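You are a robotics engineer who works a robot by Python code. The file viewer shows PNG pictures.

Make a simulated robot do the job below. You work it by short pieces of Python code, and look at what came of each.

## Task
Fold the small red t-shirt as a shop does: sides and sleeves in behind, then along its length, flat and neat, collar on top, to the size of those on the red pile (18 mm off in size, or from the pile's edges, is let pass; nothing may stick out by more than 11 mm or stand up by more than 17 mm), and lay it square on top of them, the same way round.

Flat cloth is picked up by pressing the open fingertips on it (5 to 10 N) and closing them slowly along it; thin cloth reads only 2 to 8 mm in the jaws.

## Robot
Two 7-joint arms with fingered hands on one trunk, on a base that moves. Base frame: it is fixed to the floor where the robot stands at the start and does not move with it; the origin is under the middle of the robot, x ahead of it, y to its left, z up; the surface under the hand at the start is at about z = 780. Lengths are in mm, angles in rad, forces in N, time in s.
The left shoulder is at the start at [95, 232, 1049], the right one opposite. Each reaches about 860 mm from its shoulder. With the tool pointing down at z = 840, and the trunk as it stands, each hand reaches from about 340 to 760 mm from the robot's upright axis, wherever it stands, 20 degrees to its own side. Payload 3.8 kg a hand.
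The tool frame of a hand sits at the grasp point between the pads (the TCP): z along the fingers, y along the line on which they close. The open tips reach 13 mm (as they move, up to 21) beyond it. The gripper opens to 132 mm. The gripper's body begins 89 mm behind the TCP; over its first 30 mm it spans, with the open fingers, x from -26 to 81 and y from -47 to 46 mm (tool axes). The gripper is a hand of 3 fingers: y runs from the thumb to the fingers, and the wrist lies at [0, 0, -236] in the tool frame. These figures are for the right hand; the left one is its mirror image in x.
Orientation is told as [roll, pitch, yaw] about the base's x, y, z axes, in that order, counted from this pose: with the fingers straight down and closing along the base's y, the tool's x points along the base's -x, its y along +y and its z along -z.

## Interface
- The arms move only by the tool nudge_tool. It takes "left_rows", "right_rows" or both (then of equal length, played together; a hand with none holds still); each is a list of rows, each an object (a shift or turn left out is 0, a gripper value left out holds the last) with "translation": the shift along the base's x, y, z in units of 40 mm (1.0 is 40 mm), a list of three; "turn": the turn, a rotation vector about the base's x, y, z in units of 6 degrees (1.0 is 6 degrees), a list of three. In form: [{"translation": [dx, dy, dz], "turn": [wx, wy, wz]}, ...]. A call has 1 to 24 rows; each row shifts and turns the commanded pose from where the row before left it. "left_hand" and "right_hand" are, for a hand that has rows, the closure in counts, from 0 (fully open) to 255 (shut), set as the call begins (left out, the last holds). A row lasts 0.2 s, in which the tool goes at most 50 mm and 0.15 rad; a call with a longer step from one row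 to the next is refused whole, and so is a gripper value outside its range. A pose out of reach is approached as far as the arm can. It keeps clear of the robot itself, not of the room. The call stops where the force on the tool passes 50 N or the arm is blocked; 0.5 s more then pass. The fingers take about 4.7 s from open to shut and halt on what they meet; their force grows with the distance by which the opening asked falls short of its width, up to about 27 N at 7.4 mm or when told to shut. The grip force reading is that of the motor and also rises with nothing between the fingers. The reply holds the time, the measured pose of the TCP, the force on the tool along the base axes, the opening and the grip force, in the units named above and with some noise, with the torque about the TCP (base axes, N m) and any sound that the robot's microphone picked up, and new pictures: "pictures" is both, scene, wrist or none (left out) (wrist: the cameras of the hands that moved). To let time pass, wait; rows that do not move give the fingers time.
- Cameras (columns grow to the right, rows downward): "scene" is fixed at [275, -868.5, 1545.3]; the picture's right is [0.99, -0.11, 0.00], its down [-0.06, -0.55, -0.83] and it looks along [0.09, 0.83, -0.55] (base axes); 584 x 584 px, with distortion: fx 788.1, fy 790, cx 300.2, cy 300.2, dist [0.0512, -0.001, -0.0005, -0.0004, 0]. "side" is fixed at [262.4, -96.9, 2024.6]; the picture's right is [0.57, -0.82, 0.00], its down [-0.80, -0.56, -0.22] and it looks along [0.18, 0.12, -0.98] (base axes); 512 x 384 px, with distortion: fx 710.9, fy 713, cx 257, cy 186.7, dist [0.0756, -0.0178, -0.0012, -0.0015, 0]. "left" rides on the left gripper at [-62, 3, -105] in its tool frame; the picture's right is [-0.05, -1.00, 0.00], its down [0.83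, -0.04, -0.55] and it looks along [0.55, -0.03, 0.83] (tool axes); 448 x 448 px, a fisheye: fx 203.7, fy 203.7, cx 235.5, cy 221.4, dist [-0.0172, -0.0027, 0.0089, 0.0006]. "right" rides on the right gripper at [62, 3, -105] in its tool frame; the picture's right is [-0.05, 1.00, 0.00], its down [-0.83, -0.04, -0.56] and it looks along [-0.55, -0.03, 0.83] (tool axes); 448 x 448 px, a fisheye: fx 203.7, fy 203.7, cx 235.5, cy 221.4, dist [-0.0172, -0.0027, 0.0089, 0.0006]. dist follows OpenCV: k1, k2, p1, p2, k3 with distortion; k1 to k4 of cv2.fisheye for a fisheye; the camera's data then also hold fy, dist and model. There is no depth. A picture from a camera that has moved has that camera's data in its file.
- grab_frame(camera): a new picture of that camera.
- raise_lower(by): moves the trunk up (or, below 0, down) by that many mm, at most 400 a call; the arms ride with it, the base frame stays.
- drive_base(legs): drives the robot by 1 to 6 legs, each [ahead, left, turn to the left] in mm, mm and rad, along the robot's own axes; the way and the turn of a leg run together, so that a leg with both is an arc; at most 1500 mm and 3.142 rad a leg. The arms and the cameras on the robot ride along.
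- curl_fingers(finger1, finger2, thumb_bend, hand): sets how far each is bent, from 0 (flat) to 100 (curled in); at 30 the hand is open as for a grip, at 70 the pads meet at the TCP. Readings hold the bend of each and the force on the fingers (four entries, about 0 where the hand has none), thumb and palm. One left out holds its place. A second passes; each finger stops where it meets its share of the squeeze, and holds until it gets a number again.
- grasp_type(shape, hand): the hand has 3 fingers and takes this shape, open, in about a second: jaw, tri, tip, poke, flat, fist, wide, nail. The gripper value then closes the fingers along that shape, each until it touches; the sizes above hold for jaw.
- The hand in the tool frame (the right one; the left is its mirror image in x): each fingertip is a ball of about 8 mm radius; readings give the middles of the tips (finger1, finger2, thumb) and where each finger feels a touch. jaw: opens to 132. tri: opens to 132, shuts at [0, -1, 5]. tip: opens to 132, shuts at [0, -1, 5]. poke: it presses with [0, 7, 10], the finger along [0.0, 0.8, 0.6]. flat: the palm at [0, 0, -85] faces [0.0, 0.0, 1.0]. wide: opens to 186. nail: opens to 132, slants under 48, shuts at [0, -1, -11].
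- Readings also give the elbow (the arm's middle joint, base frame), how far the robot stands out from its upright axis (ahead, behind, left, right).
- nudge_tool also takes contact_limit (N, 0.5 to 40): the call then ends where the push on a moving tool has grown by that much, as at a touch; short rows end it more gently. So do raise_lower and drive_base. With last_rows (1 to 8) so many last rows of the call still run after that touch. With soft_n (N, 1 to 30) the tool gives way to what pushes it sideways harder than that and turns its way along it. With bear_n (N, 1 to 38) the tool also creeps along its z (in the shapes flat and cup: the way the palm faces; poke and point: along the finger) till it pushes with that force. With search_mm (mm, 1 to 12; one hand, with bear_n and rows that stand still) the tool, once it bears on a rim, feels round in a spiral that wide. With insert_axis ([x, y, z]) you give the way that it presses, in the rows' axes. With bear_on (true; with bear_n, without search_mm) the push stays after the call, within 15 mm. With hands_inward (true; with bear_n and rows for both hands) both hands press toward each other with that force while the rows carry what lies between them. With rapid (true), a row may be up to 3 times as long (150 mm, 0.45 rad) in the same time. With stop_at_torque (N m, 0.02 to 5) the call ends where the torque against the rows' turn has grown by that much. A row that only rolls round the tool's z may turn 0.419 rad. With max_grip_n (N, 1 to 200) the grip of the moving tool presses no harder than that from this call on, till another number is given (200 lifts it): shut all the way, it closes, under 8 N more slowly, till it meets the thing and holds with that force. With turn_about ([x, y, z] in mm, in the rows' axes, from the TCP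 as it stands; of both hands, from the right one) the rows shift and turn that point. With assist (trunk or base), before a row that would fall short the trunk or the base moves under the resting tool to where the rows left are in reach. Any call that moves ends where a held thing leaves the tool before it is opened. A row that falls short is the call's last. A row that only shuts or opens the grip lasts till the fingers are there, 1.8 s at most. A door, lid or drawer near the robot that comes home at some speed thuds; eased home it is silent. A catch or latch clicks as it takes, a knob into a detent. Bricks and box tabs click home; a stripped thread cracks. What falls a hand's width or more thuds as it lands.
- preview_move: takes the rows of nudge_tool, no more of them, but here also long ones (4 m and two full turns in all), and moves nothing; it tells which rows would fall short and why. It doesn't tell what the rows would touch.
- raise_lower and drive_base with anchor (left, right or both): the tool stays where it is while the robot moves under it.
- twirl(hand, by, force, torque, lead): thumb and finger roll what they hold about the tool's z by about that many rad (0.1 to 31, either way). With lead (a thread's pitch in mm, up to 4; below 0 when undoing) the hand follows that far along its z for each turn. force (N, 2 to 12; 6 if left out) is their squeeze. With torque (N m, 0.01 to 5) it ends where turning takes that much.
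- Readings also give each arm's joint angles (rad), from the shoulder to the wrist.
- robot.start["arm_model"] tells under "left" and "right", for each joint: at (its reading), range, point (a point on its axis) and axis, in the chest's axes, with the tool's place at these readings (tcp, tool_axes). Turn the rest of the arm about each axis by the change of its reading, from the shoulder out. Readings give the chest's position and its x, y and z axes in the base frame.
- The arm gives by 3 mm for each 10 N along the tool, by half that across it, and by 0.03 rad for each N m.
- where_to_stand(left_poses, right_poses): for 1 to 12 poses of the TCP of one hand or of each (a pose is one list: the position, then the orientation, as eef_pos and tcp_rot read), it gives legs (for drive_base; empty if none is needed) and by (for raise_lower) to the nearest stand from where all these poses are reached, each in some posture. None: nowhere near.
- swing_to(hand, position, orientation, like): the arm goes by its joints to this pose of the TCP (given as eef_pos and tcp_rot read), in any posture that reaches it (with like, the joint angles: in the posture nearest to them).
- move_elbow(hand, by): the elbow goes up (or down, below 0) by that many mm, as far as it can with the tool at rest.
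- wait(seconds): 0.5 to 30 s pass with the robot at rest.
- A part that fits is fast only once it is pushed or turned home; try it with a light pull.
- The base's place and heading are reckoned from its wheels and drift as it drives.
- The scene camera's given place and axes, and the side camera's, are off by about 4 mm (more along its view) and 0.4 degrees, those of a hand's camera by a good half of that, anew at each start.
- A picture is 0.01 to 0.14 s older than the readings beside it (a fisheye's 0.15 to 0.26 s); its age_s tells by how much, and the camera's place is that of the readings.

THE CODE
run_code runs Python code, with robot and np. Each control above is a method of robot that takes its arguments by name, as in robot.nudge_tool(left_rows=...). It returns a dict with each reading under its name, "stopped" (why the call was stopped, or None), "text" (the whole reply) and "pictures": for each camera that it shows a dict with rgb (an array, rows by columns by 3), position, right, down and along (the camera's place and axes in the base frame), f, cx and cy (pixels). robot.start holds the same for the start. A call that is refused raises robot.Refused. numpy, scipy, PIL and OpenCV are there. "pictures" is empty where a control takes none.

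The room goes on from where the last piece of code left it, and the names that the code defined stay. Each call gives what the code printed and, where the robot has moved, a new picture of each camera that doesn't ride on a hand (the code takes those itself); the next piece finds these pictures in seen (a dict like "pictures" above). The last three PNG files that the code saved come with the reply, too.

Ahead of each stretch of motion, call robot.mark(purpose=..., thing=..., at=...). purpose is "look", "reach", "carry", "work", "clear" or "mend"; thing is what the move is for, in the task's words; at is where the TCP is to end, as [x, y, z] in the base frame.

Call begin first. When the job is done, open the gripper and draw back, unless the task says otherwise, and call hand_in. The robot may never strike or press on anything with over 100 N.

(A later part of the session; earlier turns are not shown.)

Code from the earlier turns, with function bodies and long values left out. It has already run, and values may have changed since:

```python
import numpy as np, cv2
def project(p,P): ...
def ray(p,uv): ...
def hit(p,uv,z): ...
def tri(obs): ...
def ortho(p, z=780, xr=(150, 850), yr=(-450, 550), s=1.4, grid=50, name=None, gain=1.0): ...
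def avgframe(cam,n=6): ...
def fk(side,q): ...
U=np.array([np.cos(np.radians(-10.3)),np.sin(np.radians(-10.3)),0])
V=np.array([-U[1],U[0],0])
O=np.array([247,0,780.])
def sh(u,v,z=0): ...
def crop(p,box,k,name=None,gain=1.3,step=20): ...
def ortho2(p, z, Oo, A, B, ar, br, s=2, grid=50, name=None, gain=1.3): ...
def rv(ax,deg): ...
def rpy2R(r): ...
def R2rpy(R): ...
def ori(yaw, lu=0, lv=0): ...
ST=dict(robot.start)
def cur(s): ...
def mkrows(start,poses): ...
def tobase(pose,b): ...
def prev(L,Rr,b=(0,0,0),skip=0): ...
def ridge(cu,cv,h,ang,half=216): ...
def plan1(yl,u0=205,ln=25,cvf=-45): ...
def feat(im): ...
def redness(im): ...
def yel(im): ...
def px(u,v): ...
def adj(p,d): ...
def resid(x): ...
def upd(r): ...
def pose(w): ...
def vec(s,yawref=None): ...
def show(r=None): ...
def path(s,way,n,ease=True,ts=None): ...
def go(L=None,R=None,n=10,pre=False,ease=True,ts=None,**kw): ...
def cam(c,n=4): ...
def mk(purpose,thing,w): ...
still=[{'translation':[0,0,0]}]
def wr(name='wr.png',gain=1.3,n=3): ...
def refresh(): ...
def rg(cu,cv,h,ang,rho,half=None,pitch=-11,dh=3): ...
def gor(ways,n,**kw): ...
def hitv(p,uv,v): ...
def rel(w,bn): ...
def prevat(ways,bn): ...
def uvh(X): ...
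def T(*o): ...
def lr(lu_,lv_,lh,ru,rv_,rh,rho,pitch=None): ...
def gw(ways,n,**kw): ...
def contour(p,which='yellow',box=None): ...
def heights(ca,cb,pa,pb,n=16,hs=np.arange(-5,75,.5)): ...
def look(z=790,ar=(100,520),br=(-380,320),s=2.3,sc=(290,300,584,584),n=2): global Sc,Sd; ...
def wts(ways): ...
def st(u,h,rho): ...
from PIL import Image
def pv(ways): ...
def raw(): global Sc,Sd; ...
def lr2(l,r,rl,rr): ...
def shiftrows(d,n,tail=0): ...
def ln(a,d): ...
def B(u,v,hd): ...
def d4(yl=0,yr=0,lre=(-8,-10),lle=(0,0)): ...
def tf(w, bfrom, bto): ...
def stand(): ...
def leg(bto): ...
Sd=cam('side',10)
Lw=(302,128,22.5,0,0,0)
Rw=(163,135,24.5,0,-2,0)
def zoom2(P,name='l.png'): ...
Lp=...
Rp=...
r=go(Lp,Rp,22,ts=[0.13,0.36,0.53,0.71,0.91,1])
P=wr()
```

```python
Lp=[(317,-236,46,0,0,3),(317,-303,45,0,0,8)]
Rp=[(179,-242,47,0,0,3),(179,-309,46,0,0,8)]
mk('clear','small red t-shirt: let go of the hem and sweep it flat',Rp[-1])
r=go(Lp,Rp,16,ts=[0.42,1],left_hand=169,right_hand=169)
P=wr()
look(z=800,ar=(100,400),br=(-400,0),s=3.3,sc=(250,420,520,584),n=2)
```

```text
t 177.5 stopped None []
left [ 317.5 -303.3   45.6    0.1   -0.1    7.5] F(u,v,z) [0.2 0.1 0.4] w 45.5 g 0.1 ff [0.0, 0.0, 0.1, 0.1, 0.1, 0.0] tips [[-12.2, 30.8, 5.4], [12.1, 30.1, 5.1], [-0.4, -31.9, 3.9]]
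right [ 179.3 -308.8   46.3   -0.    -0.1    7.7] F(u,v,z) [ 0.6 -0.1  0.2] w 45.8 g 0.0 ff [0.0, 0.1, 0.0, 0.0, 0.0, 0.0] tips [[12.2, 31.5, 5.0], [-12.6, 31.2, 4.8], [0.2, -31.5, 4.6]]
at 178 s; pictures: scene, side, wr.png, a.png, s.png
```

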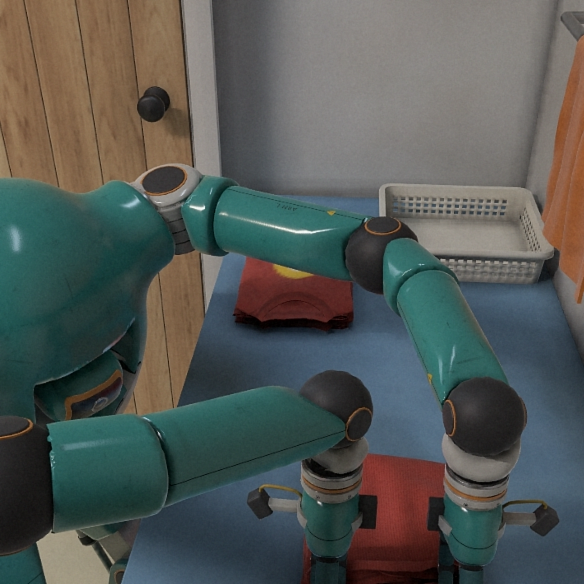

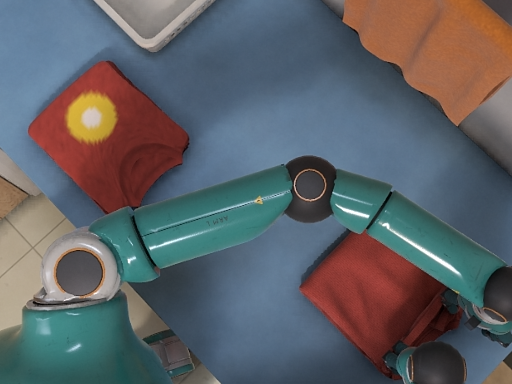

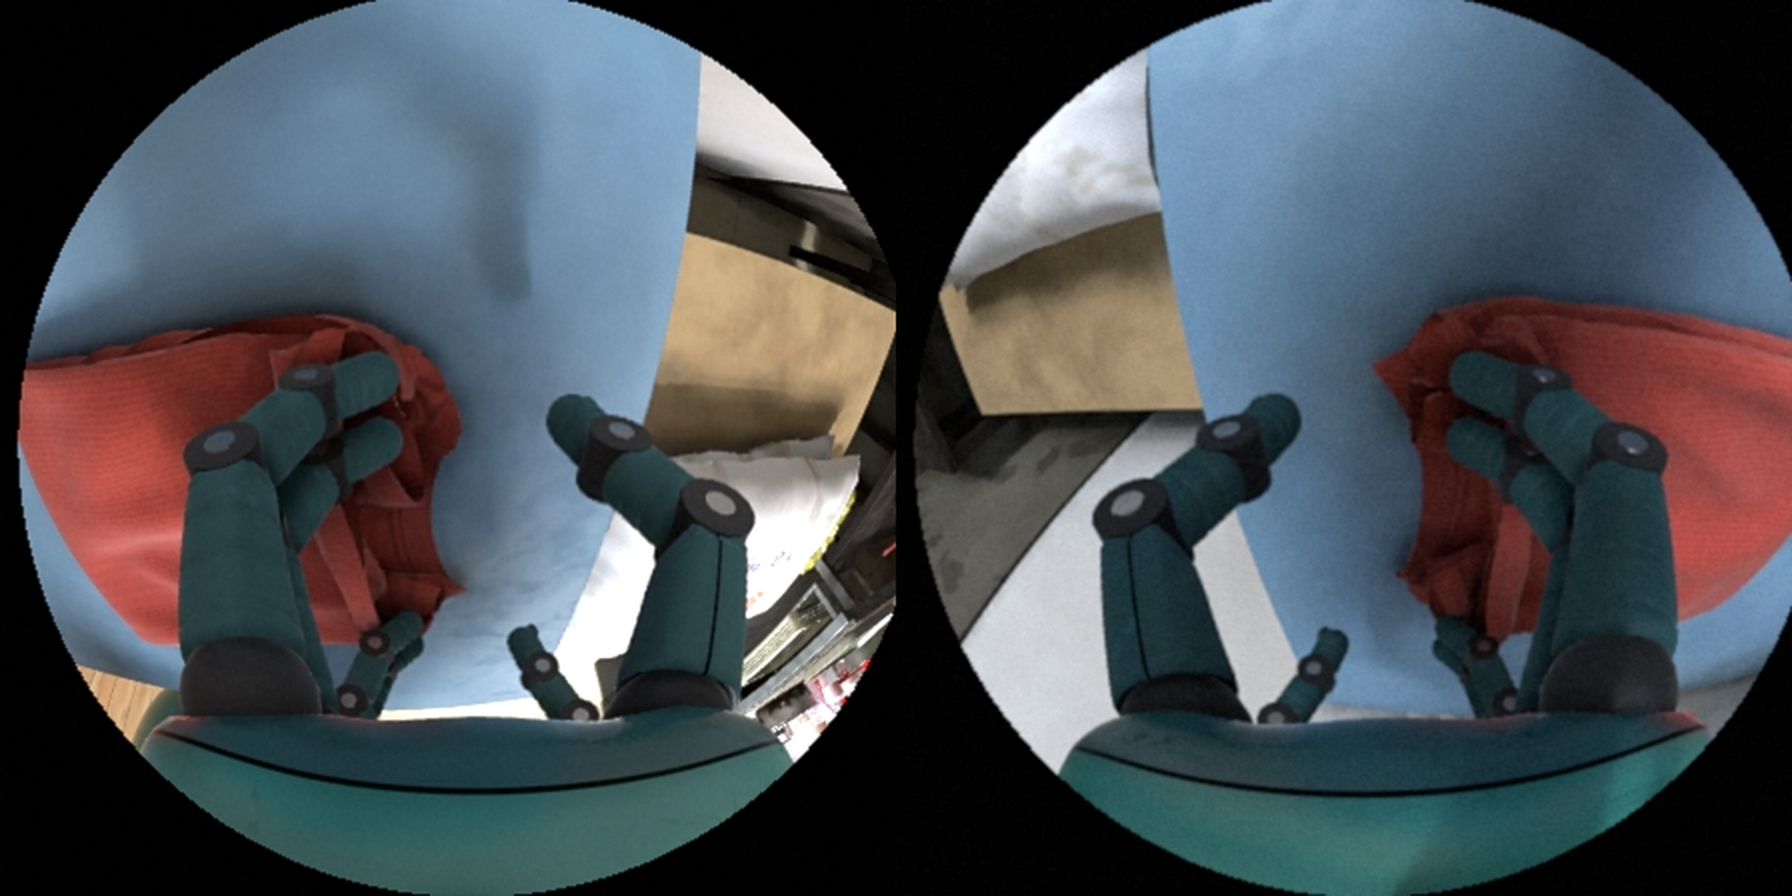

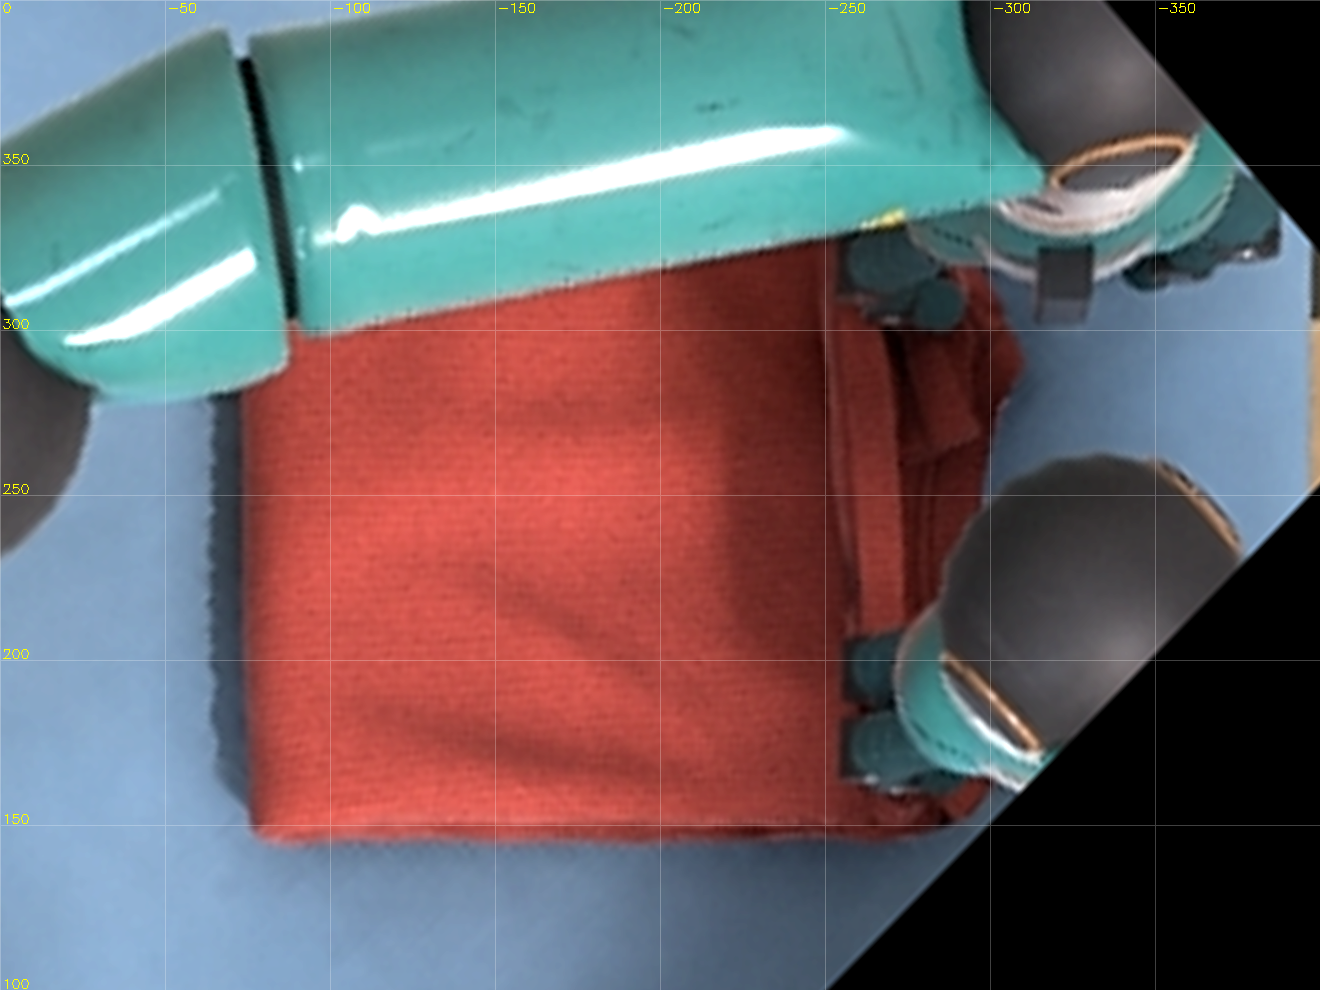

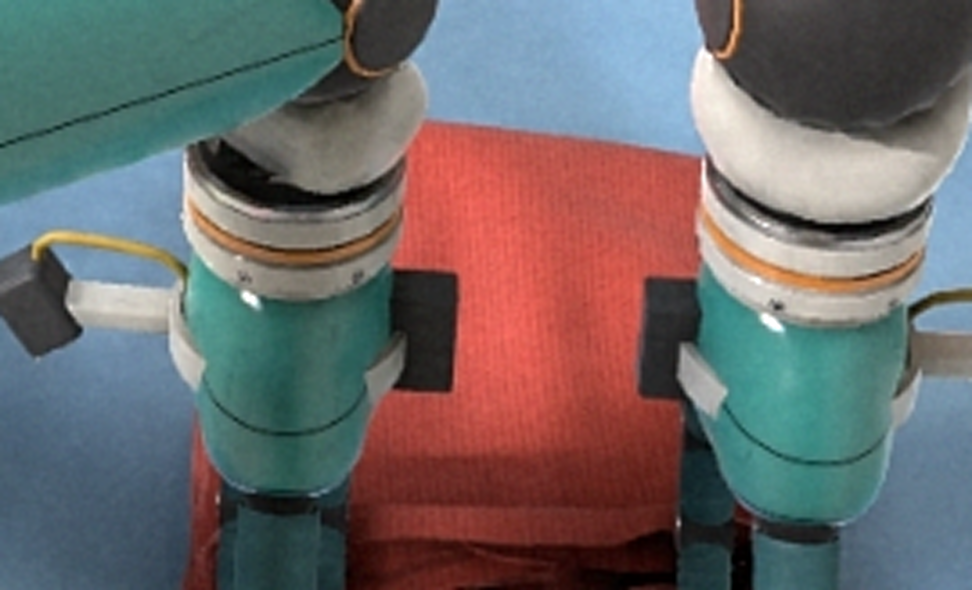

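```python
P={c:cam(c,8) for c in('left','right')};Sd=cam('side',8)
crop(P['left'],(100,140,260,345),6,'l.png',gain=2.0,step=10)
crop(P['right'],(215,135,375,345),6,'s.png',gain=2.4,step=10)
crop(Sd,(375,275,475,384),10,'a.png',gain=2.2,step=10)
```

```text
at 178 s; pictures: l.png, s.png, a.png
```

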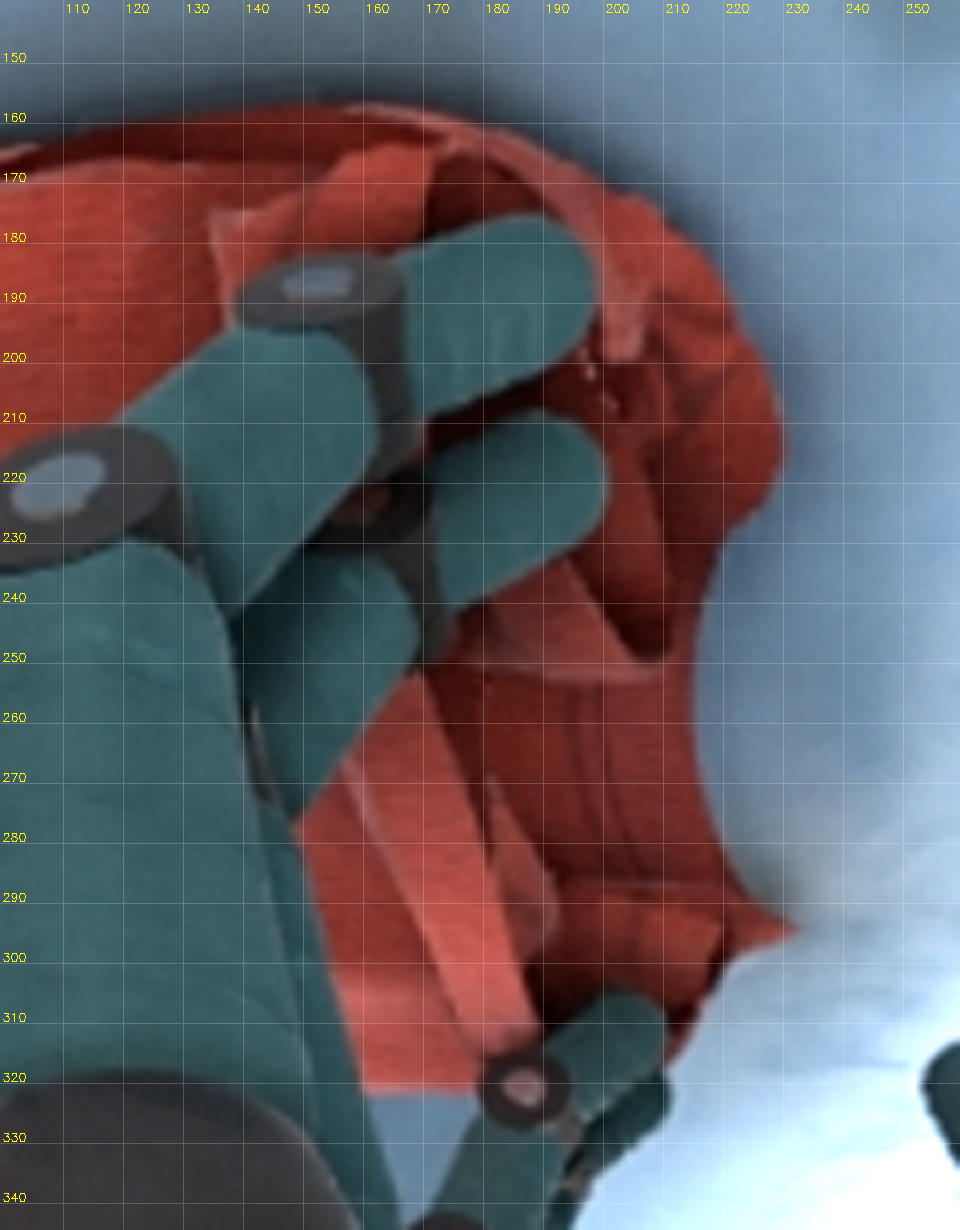

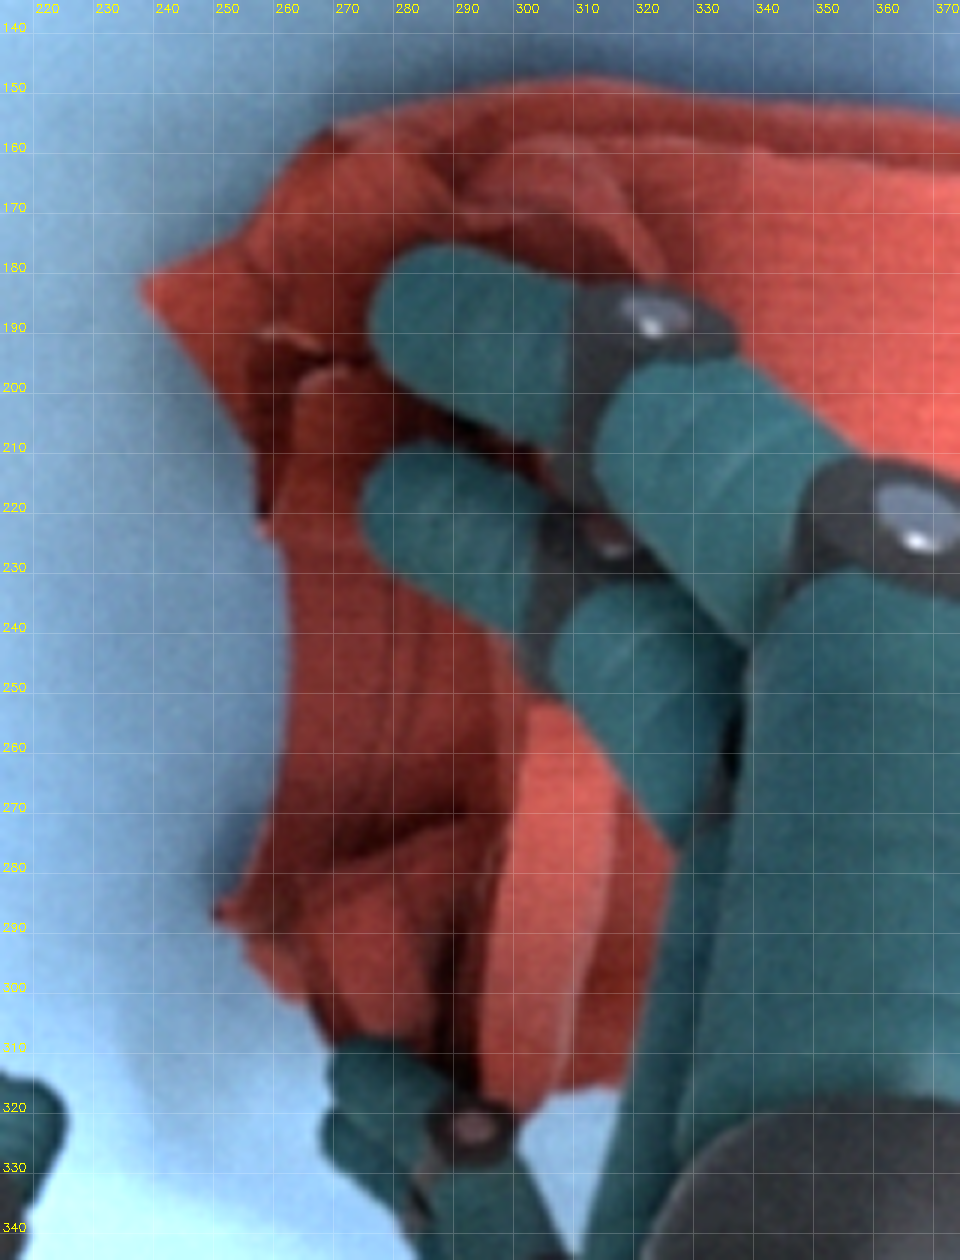

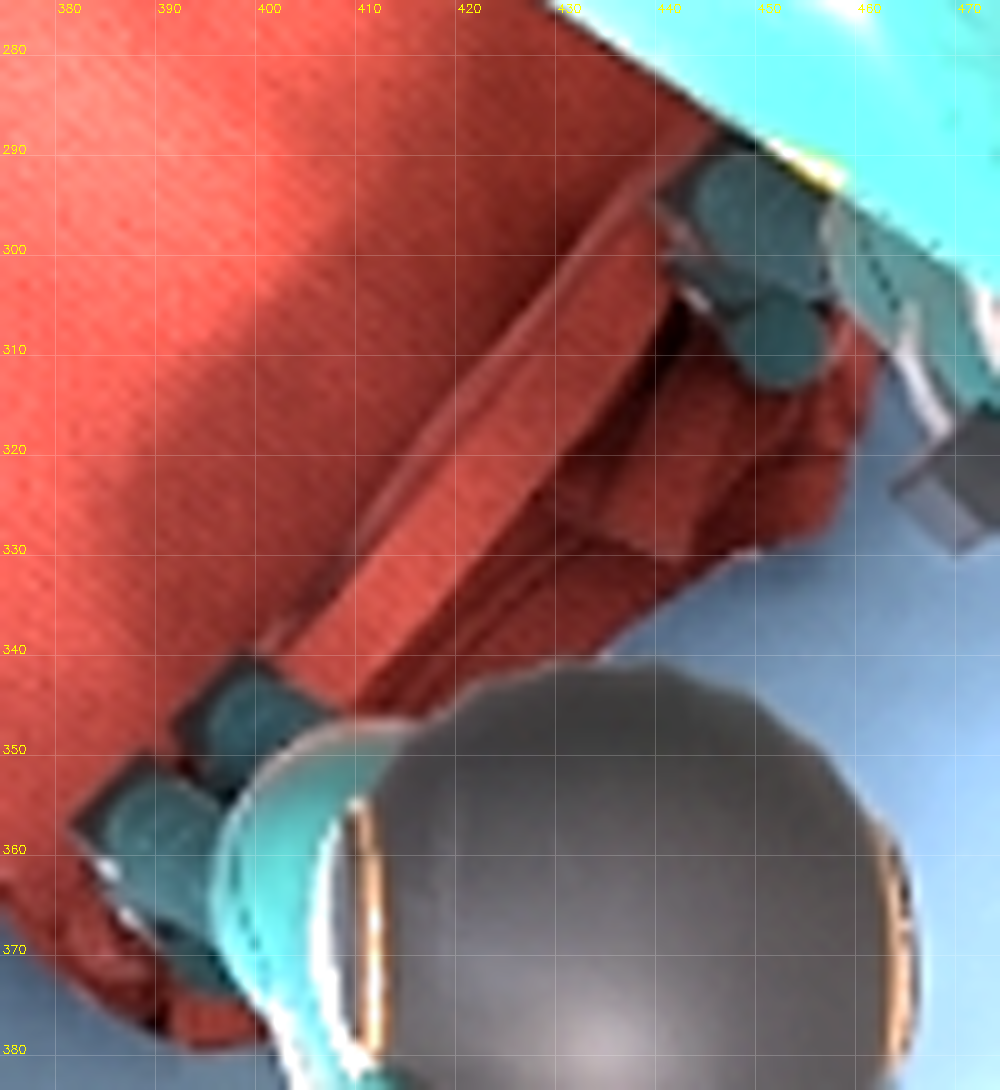

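```python
OFF=np.array([2,8,0.])
def epi(pa,uv,pb,hs=(15,20,25,30,35,40),off=OFF):
    for h in hs:
        X=hit(pa,uv,780+h);q=uvh(X);X2=sh(*(q+off));print(h,q.round(0),np.round(project(pb,X2[None])[0],1),end=' | ')
    print()
print('band free edge');epi(Sd,(422,331.5),P['left']);epi(Sd,(422,331.5),P['right'])
print('Z top fold');epi(Sd,(414,323),P['left']);epi(Sd,(414,323),P['right'])
print('flap corner');epi(Sd,(443,330.5),P['left'])
Sc=cam('scene',8);crop(Sc,(290,430,500,584),6,'s.png',gain=2.2,step=10)
```

```text
band free edge
15 [ 244. -274.   15.] [187.2 262.6] | 20 [ 243. -274.   20.] [186.3 267.2] | 25 [ 242. -273.   25.] [185.3 271.9] | 30 [ 242. -272.   30.] [184.4 276.7] | 35 [ 241. -272.   35.] [183.4 281.7] | 40 [ 240. -271.   40.] [182.4 286.8] | 
15 [ 244. -274.   15.] [289.4 257.6] | 20 [ 243. -274.   20.] [290.6 260.8] | 25 [ 242. -273.   25.] [292.  264.2] | 30 [ 242. -272.   30.] [293.4 267.7] | 35 [ 241. -272.   35.] [294.8 271.3] | 40 [ 240. -271.   40.] [296.3 275.2] | 
Z top fold
15 [ 245. -256.   15.] [167.3 262.3] | 20 [ 244. -255.   20.] [166.1 266.9] | 25 [ 243. -254.   25.] [165.  271.5] | 30 [ 242. -254.   30.] [163.7 276.3] | 35 [ 242. -253.   35.] [162.5 281.2] | 40 [ 241. -252.   40.] [161.4 286.3] | 
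15 [ 245. -256.   15.] [309.2 258.6] | 20 [ 244. -255.   20.] [310.8 261.7] | 25 [ 243. -254.   25.] [312.4 265. ] | 30 [ 242. -254.   30.] [314.2 268.5] | 35 [ 242. -253.   35.] [316.  272.1] | 40 [ 241. -252.   40.] [317.8 275.8] | 
flap corner
15 [ 271. -298.   15.] [211.9 239.6] | 20 [ 270. -297.   20.] [211.2 244.4] | 25 [ 269. -296.   25.] [210.4 249.3] | 30 [ 268. -296.   30.] [209.6 254.4] | 35 [ 267. -295.   35.] [208.9 259.7] | 40 [ 266. -294.   40.] [208.  265.2] |
at 178 s; pictures: s.png
```

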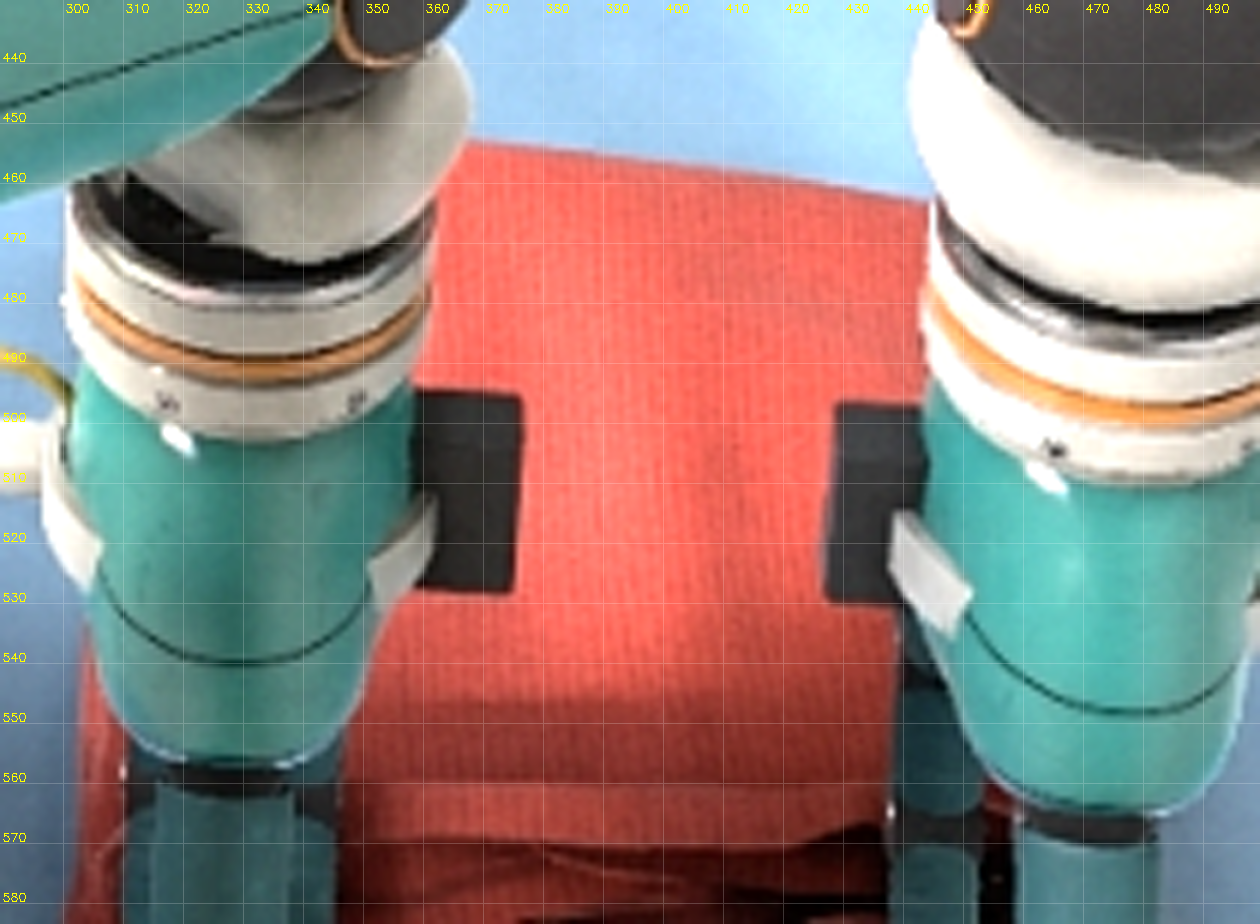

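```python
def pk(cu,cv,h,ang,lean,half=67,dh=1.5,tow=0):
    # packet carried by its fold: ang 0 = left hand far (thumbs to -v); lean = wrist toward the fingers' side
    a=np.radians(ang);e=np.array([np.cos(a),np.sin(a)]);n=np.array([-np.sin(a),np.cos(a)])
    l=np.array([cu,cv])+half*e;r_=np.array([cu,cv])-half*e;q=lean*n
    return ((l[0],l[1],h,ang,q[0],q[1]),(r_[0],r_[1],h+dh,ang,q[0],q[1]))
def pvs(seq):
    refresh();Ls=[];Rs=[]
    for w,bb in seq:
        bn=B(*bb) if bb else ST['robot x, y, heading'];Ls.append(rel(w[0],bn));Rs.append(rel(w[1],bn))
    rr=robot.preview_move(left_rows=mkrows(cur('left'),Ls),right_rows=mkrows(cur('right'),Rs))
    print([l[:400] for l in rr['text'].split('\n') if 'fingertips' not in l])
sA=stand()
def lerp(a,b,t): return tuple(np.array(a)*(1-t)+np.array(b)*t)
for bB,c1,a1 in [((-280,60,50),(150,20),100),((-280,60,50),(120,0),90),((-270,100,40),(150,20),100),((-280,80,60),(150,20),95)]:
    hang=pk(*c1,280,a1,0)
    seq=[(pk(241,-200,90,0,12),None),(pk(241,-78,23,0,15),None),(pk(235,-85,150,0,5),None),(pk(215,-60,280,10,0),None),(pk(185,-20,280,55,0),None),(hang,None)]
    seq+=[(hang,lerp(sA,bB,t)) for t in(0.33,0.66,1)]
    seq+=[(pk(115,50,280,140,0),bB),(pk(98,90,275,180,0),bB),(pk(98,250,180,180,-10),bB),(pk(98,430,95,180,-22),bB),(pk(98,490,80,180,10),bB)]
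    print(bB,c1,a1);pvs(seq)
```

```text
(-280, 60, 50) (150, 20) 100
['left hand would fall short: row 9, 10 (row 9: the arm would meet the other arm; short by 64.0 mm and 0.14 rad; the last pose is in reach with the trunk moved by -200.0 mm; with assist the robot looks for a place from which the rows are in reach)', 'right hand would fall short: row 9, 10 (row 9: joint 1, 6 at its end (1 is at the shoulder); short by 124.0 mm and 0.262 rad; another posture of the arm reaches the last pose; with assist the robot looks for a place from which the rows are in reach)']
(-280, 60, 50) (120, 0) 90
['right hand would fall short: row 9, 10 (row 9: joint 2, 6 at its end (1 is at the shoulder); short by 17.0 mm and 0.035 rad; another posture of the arm reaches the last pose; with assist the robot looks for a place from which the rows are in reach)']
(-270, 100, 40) (150, 20) 100
['left hand would fall short: row 9, 10 (row 9: the arm would meet the other arm; short by 28.0 mm and 0.052 rad; another posture of the arm reaches the last pose; with assist the robot looks for a place from which the rows are in reach)', 'right hand would fall short: row 9, 10, 12, 13, 14 (row 9: joint 1, 6 at its end (1 is at the shoulder); short by 89.0 mm and 0.175 rad; another posture of the arm reaches the last pose; with assist the robot looks for a place from which the rows are in reach)']
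(-280, 80, 60) (150, 20) 95
['left hand would fall short: row 9, 10, 11 (row 9: the arm would meet the other arm; short by 153.0 mm and 0.314 rad; the last pose is in reach with the trunk moved by -200.0 mm; with assist the robot looks for a place from which the rows are in reach)', 'right hand would fall short: row 9, 10, 11, 12 (row 9: joint 1, 6 at its end (1 is at the shoulder); short by 219.0 mm and 0.436 rad; another posture of the arm reaches the last pose; with assist the robot looks for a place from which the rows are in reach)']
at 178 s; pictures: scene, side
```

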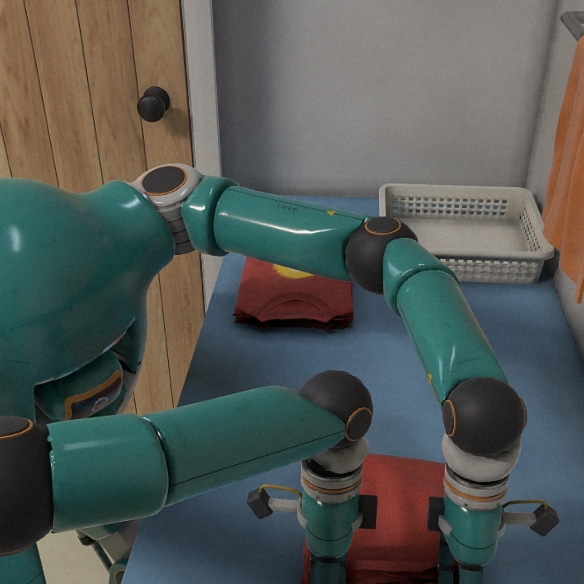

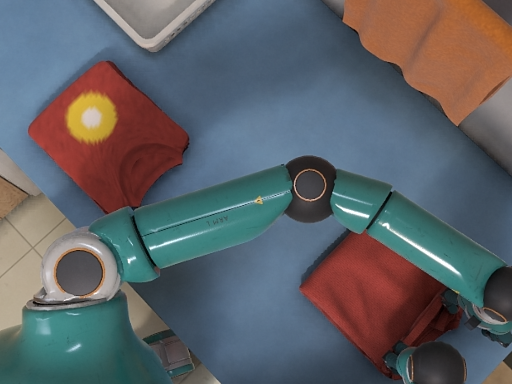

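```python
for bB,c1,a1,c2 in [((-320,70,45),(170,30),90,(135,70)),((-320,60,50),(190,30),90,(140,70)),((-300,60,42),(190,30),85,(140,70)),((-330,80,40),(160,30),90,(130,70)),((-300,40,45),(200,40),85,(150,80))]:
    hang=pk(*c1,275,a1,0)
    seq=[(pk(241,-200,90,0,12),None),(pk(241,-78,23,0,15),None),(pk(235,-85,150,0,5),None),(pk(222,-55,275,10,0),None),(pk(205,-10,275,50,0),None),(hang,None)]
    seq+=[(hang,lerp(sA,bB,t)) for t in(0.33,0.66,1)]
    seq+=[(pk(*c2,275,135,0),bB),(pk(98,110,270,180,0),bB),(pk(98,250,180,180,-10),bB),(pk(98,430,95,180,-22),bB),(pk(98,490,80,180,10),bB)]
    print(bB,c1,a1);pvs(seq)
```

```text
(-320, 70, 45) (170, 30) 90
['left hand would fall short: row 9, 10 (row 9: the arm is stretched; short by 70.0 mm and 0.122 rad; the last pose is in reach with the trunk moved by -200.0 mm; with assist the robot looks for a place from which the rows are in reach)', 'right hand would fall short: row 9, 10, 13, 14 (row 9: joint 1, 6 at its end (1 is at the shoulder); short by 96.0 mm and 0.175 rad; another posture of the arm reaches the last pose; with assist the robot looks for a place from which the rows are in reach)']
(-320, 60, 50) (190, 30) 90
['left hand would fall short: row 9, 10 (row 9: the arm is stretched; short by 133.0 mm and 0.227 rad; the last pose is in reach with the trunk moved by -200.0 mm; with assist the robot looks for a place from which the rows are in reach)', 'right hand would fall short: row 9, 10 (row 9: joint 1, 6 at its end (1 is at the shoulder); short by 130.0 mm and 0.227 rad; another posture of the arm reaches the last pose; with assist the robot looks for a place from which the rows are in reach)']
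(-300, 60, 42) (190, 30) 85
['left hand would fall short: row 9, 10 (row 9: the arm is stretched; short by 58.0 mm and 0.105 rad; another posture of the arm reaches the last pose; with assist the robot looks for a place from which the rows are in reach)', 'right hand would fall short: row 9, 10, 12, 13, 14 (row 9: joint 6 at its end (1 is at the shoulder); short by 62.0 mm and 0.122 rad; the last pose is in reach with the trunk moved by -200.0 mm; with assist the robot looks for a place from which the rows are in reach)']
(-330, 80, 40) (160, 30) 90
['left hand would fall short: row 9, 10 (row 9: the arm is stretched; short by 46.0 mm and 0.087 rad; the last pose is in reach with the trunk moved by -50.0 mm; with assist the robot looks for a place from which the rows are in reach)', 'right hand would fall short: row 9, 10, 12, 13, 14 (row 9: joint 6 at its end (1 is at the shoulder); short by 65.0 mm and 0.122 rad; another posture of the arm reaches the last pose; with assist the robot looks for a place from which the rows are in reach)']
(-300, 40, 45) (200, 40) 85
['left hand would fall short: row 9, 10 (row 9: the arm is stretched; short by 80.0 mm and 0.14 rad; the last pose is in reach with the trunk moved by -50.0 mm; with assist the robot looks for a place from which the rows are in reach)', 'right hand would fall short: row 9, 10, 12, 13, 14 (row 9: joint 1, 6 at its end (1 is at the shoulder); short by 57.0 mm and 0.105 rad; another posture of the arm reaches the last pose; with assist the robot looks for a place from which the rows are in reach)']
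at 178 s; pictures: scene, side
```

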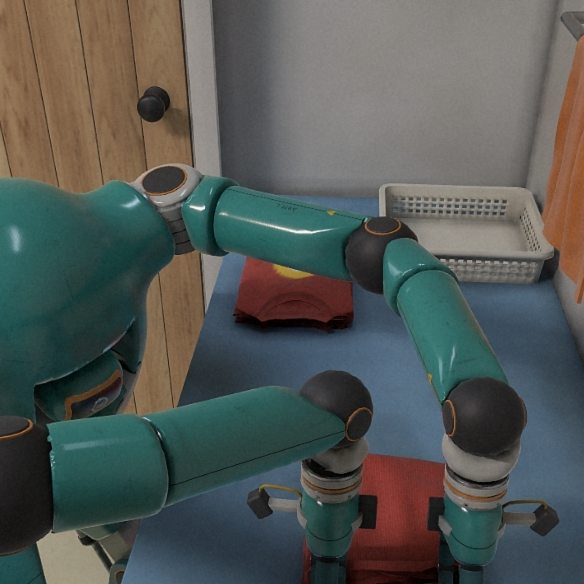

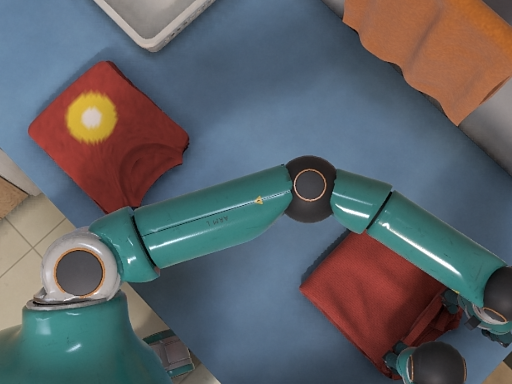

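```python
def tfp(w,bfrom,bto): return tuple(tf(x,bfrom,bto) for x in w)
for bB,pB,aB in [((-270,80,38),(125,150),180),((-270,80,38),(135,160),165),((-280,80,35),(130,165),170),((-270,70,42),(135,165),170)]:
    hang=pk(*pB,280,aB,0);hA=tfp(hang,bB,sA);cA=(np.array(hA[0][:2])+np.array(hA[1][:2]))/2;aA=hA[0][3]
    seq=[(pk(241,-200,90,0,12),None),(pk(241,-78,23,0,15),None),(pk(232,-170,140,0,5),None),(pk(205,-250,262,8,0),None),(pk(*lerp((205,-250),cA,.5),280,aA/2,0),None),(hA,None)]
    seq+=[(pk(108,200,228,178,0),bB),(pk(98,265,160,180,-6),bB),(pk(98,350,118,180,-14),bB),(pk(98,430,95,180,-20),bB),(pk(98,490,80,180,5),bB)]
    print(bB,pB,aB,cA.round(),round(aA));pvs(seq)
```

```text
(-270, 80, 38) (125, 150) 180 [ -47. -345.] 113
['every row is in reach']
(-270, 80, 38) (135, 160) 165 [ -34. -350.] 98
['every row is in reach']
(-280, 80, 35) (130, 165) 170 [  -9. -340.] 106
['every row is in reach']
(-270, 70, 42) (135, 165) 170 [ -44. -361.] 99
['every row is in reach']
at 178 s; pictures: scene, side
```

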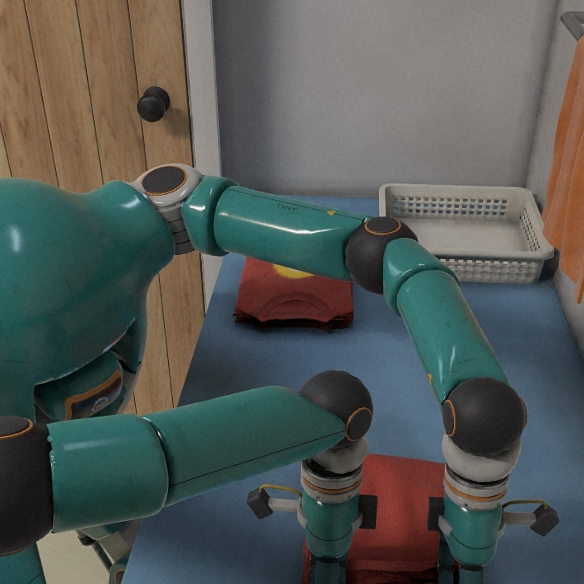

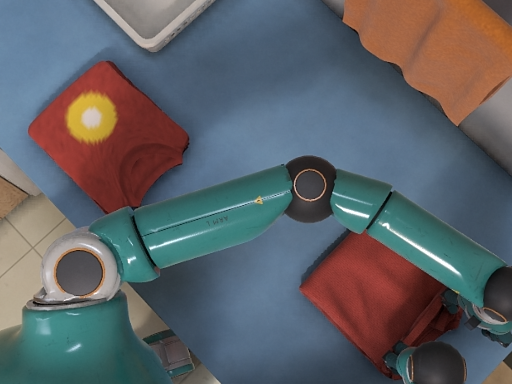

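```python
w=[((317,-300,72,0,0,9),(179,-306,73,0,0,9)),pk(244,-190,100,0,12,half=68),pk(241,-66,72,0,15)]
mk('reach','small red t-shirt: both corners of the fold',w[-1][1])
r=gw(w,12,ts=[0.2,0.58,1],left_hand=180,right_hand=180)
P=wr()
look(z=797,ar=(100,400),br=(-400,0),s=3.3,sc=(250,380,520,584),n=4)
```

```text
t 181.0 stopped None []
left [307.5 -66.4  71.6  -0.1   0.   15.1] F(u,v,z) [0.2 0.  0.2] w 37.8 g 0.2 ff [0.0, 0.0, 0.0, 0.0, 0.0, 0.1] tips [[-12.3, 27.0, 5.1], [12.1, 27.4, 6.1], [-0.1, -28.5, 4.6]]
right [173.1 -66.7  73.9  -0.1  -0.1  15.1] F(u,v,z) [ 0.7 -0.3  0.1] w 37.1 g 0.0 ff [0.0, 0.0, 0.0, 0.0, 0.0, 0.0] tips [[12.5, 26.2, 6.0], [-12.2, 26.9, 4.4], [0.5, -28.5, 4.0]]
at 181 s; pictures: scene, side, wr.png, a.png, s.png
```

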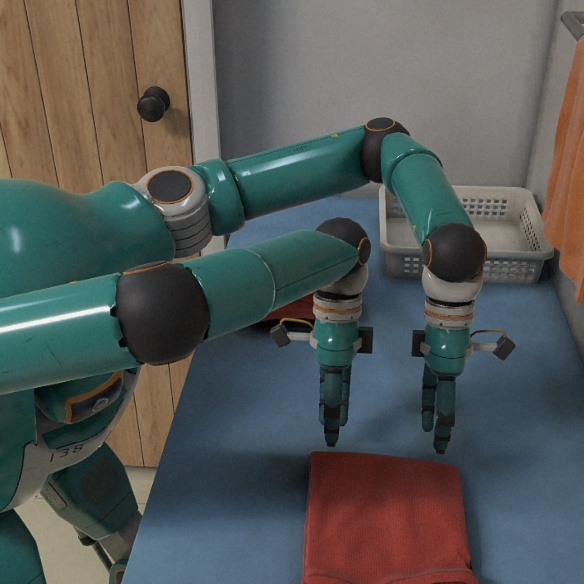

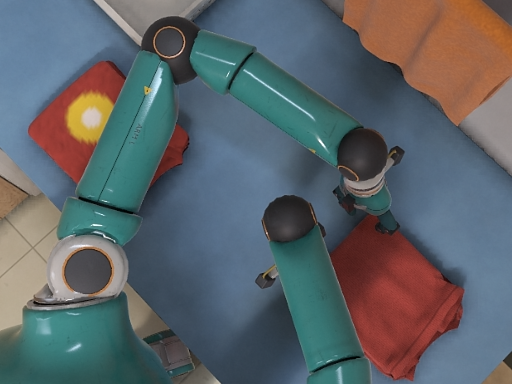

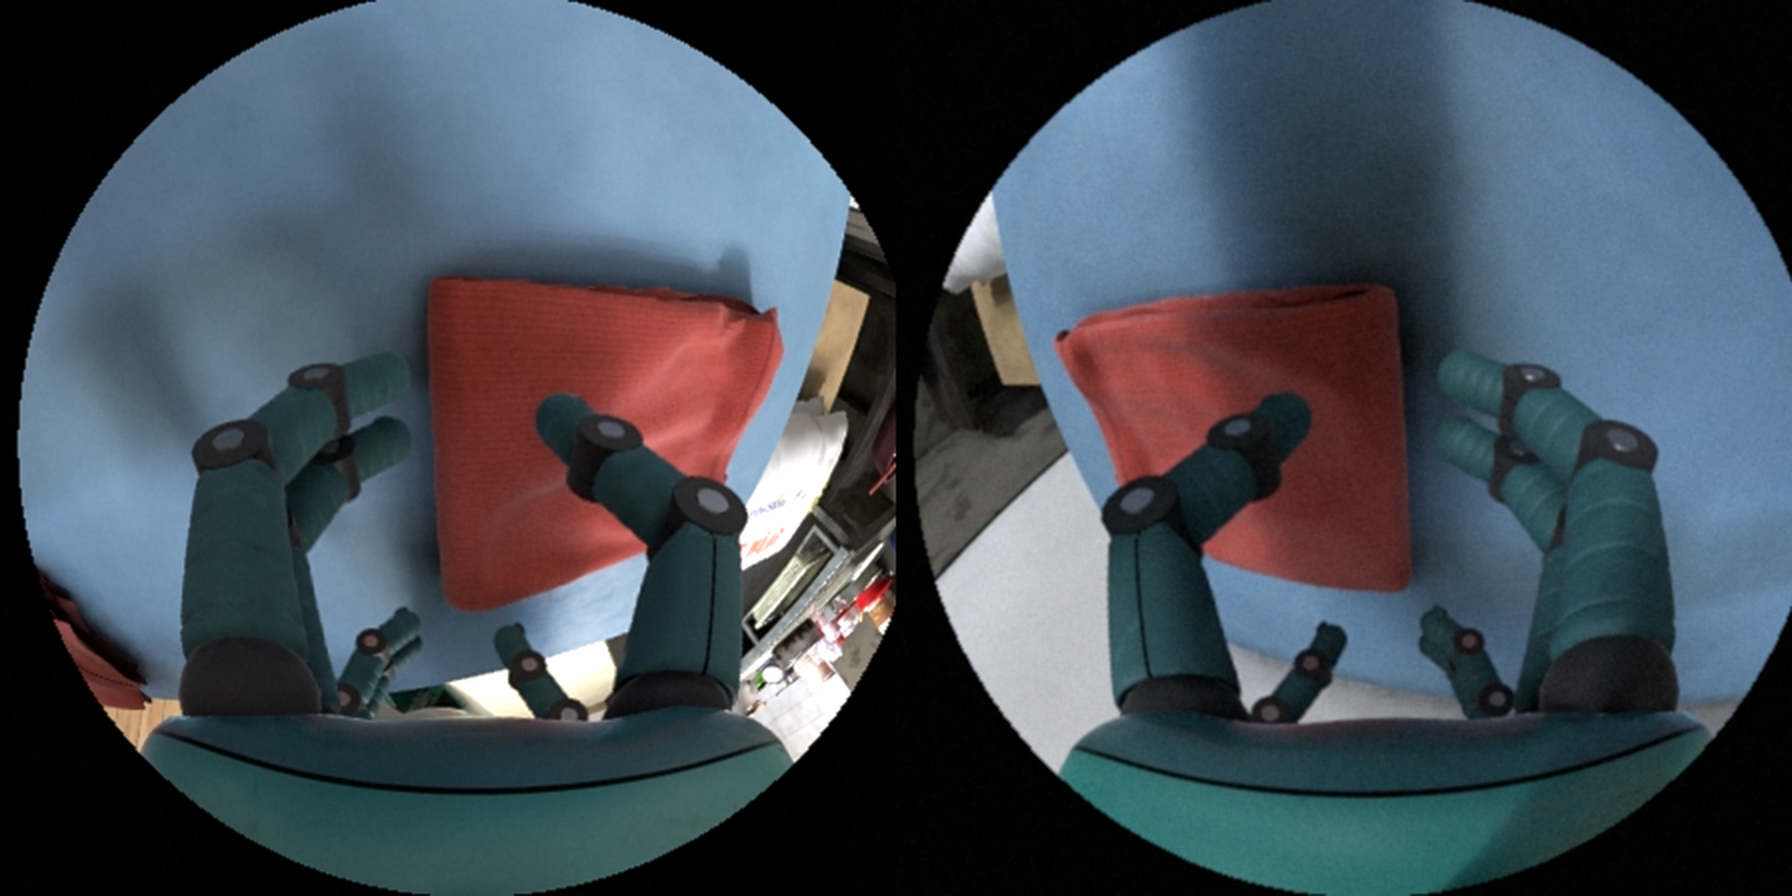

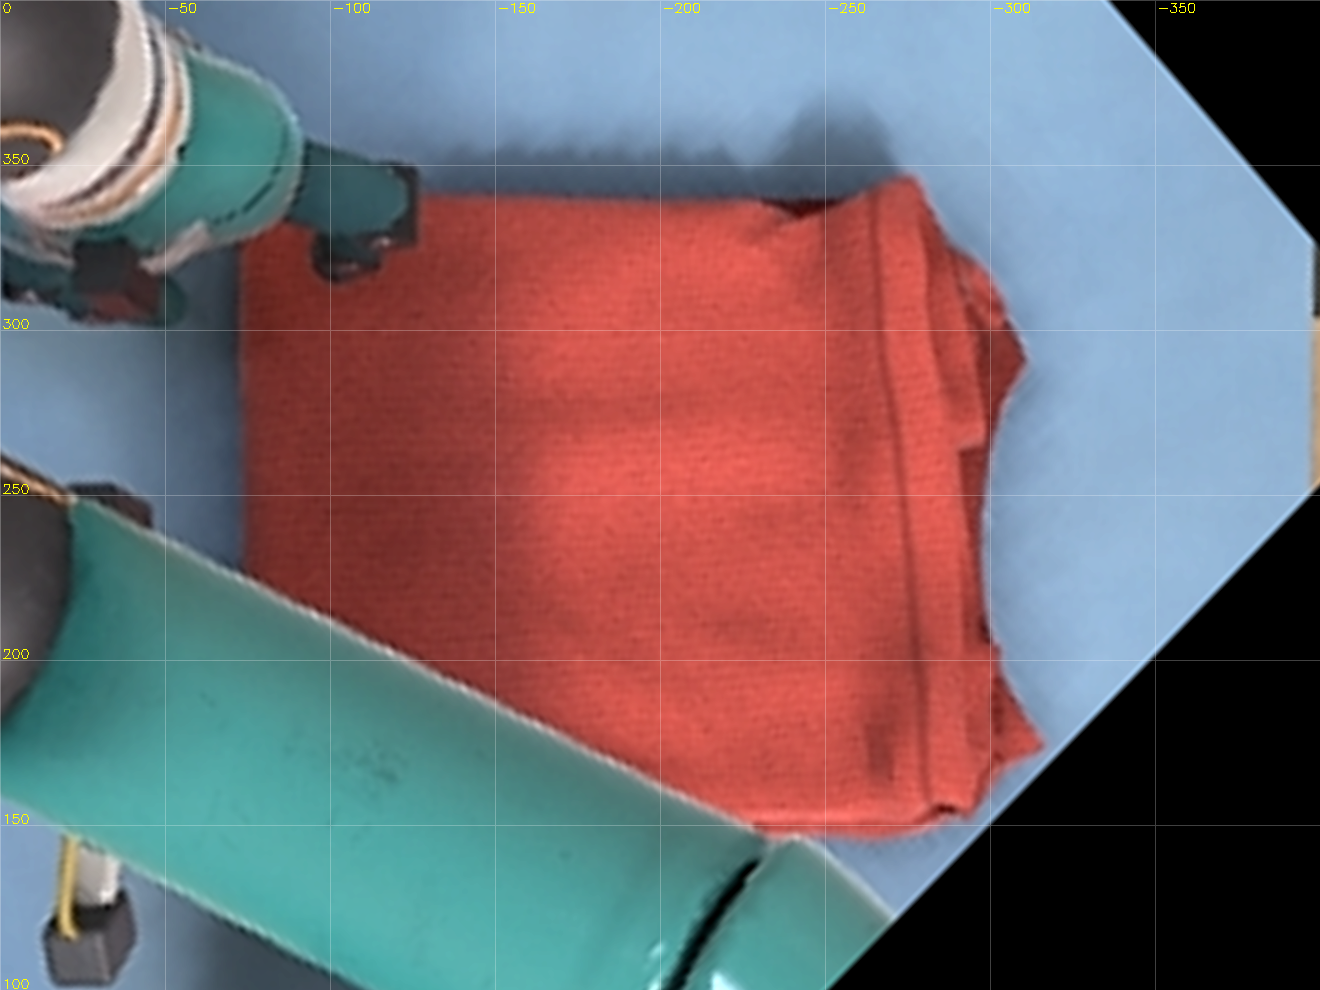

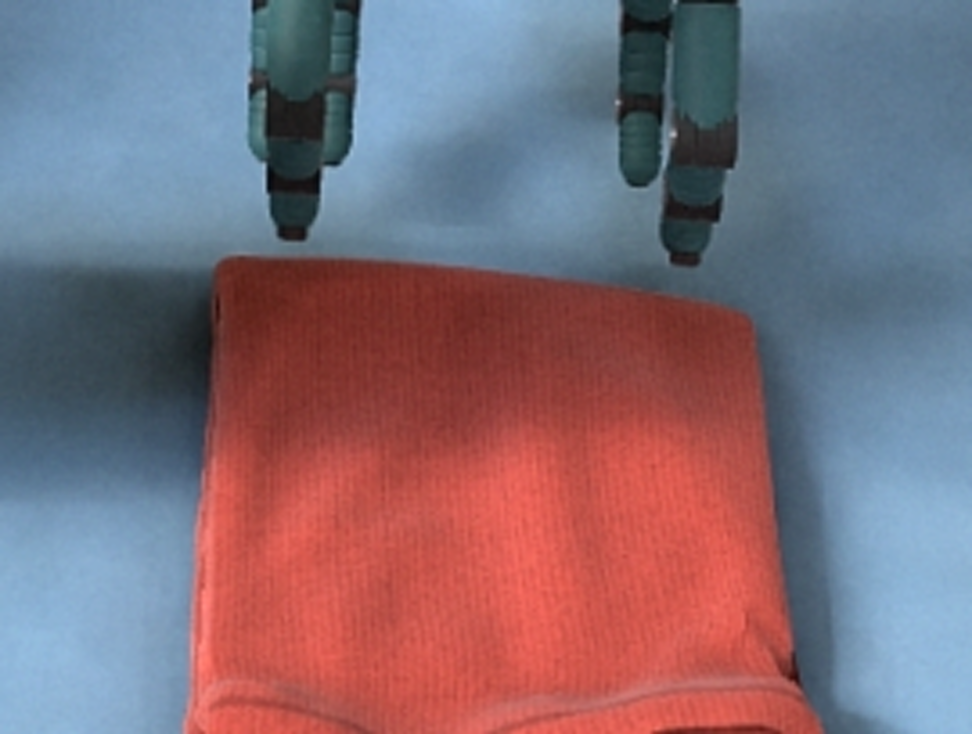

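```python
P={c:cam(c,6) for c in('left','right')}
for uv in [(320,451.5),(350,452.5),(385,455.5),(420,460),(452,465)]:
    print(uv,[ (h,uvh(hit(Sc,uv,780+h)).round(0)[:2].tolist()) for h in(20,25,30,35)])
ortho2(P['left'],795,O,U,V,(120,380),(-200,-20),s=4,name='l.png',gain=1.6)
ortho2(P['right'],795,O,U,V,(120,380),(-200,-20),s=4,name='s.png',gain=2.0)
crop(P['left'],(320,120,410,260),8,'a.png',gain=1.6,step=10)
```

```text
(320, 451.5) [(20, [159.0, -70.0]), (25, [159.0, -76.0]), (30, [160.0, -81.0]), (35, [160.0, -86.0])]
(350, 452.5) [(20, [199.0, -70.0]), (25, [199.0, -75.0]), (30, [199.0, -80.0]), (35, [199.0, -85.0])]
(385, 455.5) [(20, [246.0, -72.0]), (25, [245.0, -77.0]), (30, [245.0, -82.0]), (35, [244.0, -87.0])]
(420, 460) [(20, [292.0, -77.0]), (25, [291.0, -82.0]), (30, [290.0, -87.0]), (35, [290.0, -92.0])]
(452, 465) [(20, [333.0, -83.0]), (25, [332.0, -88.0]), (30, [331.0, -93.0]), (35, [330.0, -98.0])]
at 181 s; pictures: l.png, s.png, a.png
```

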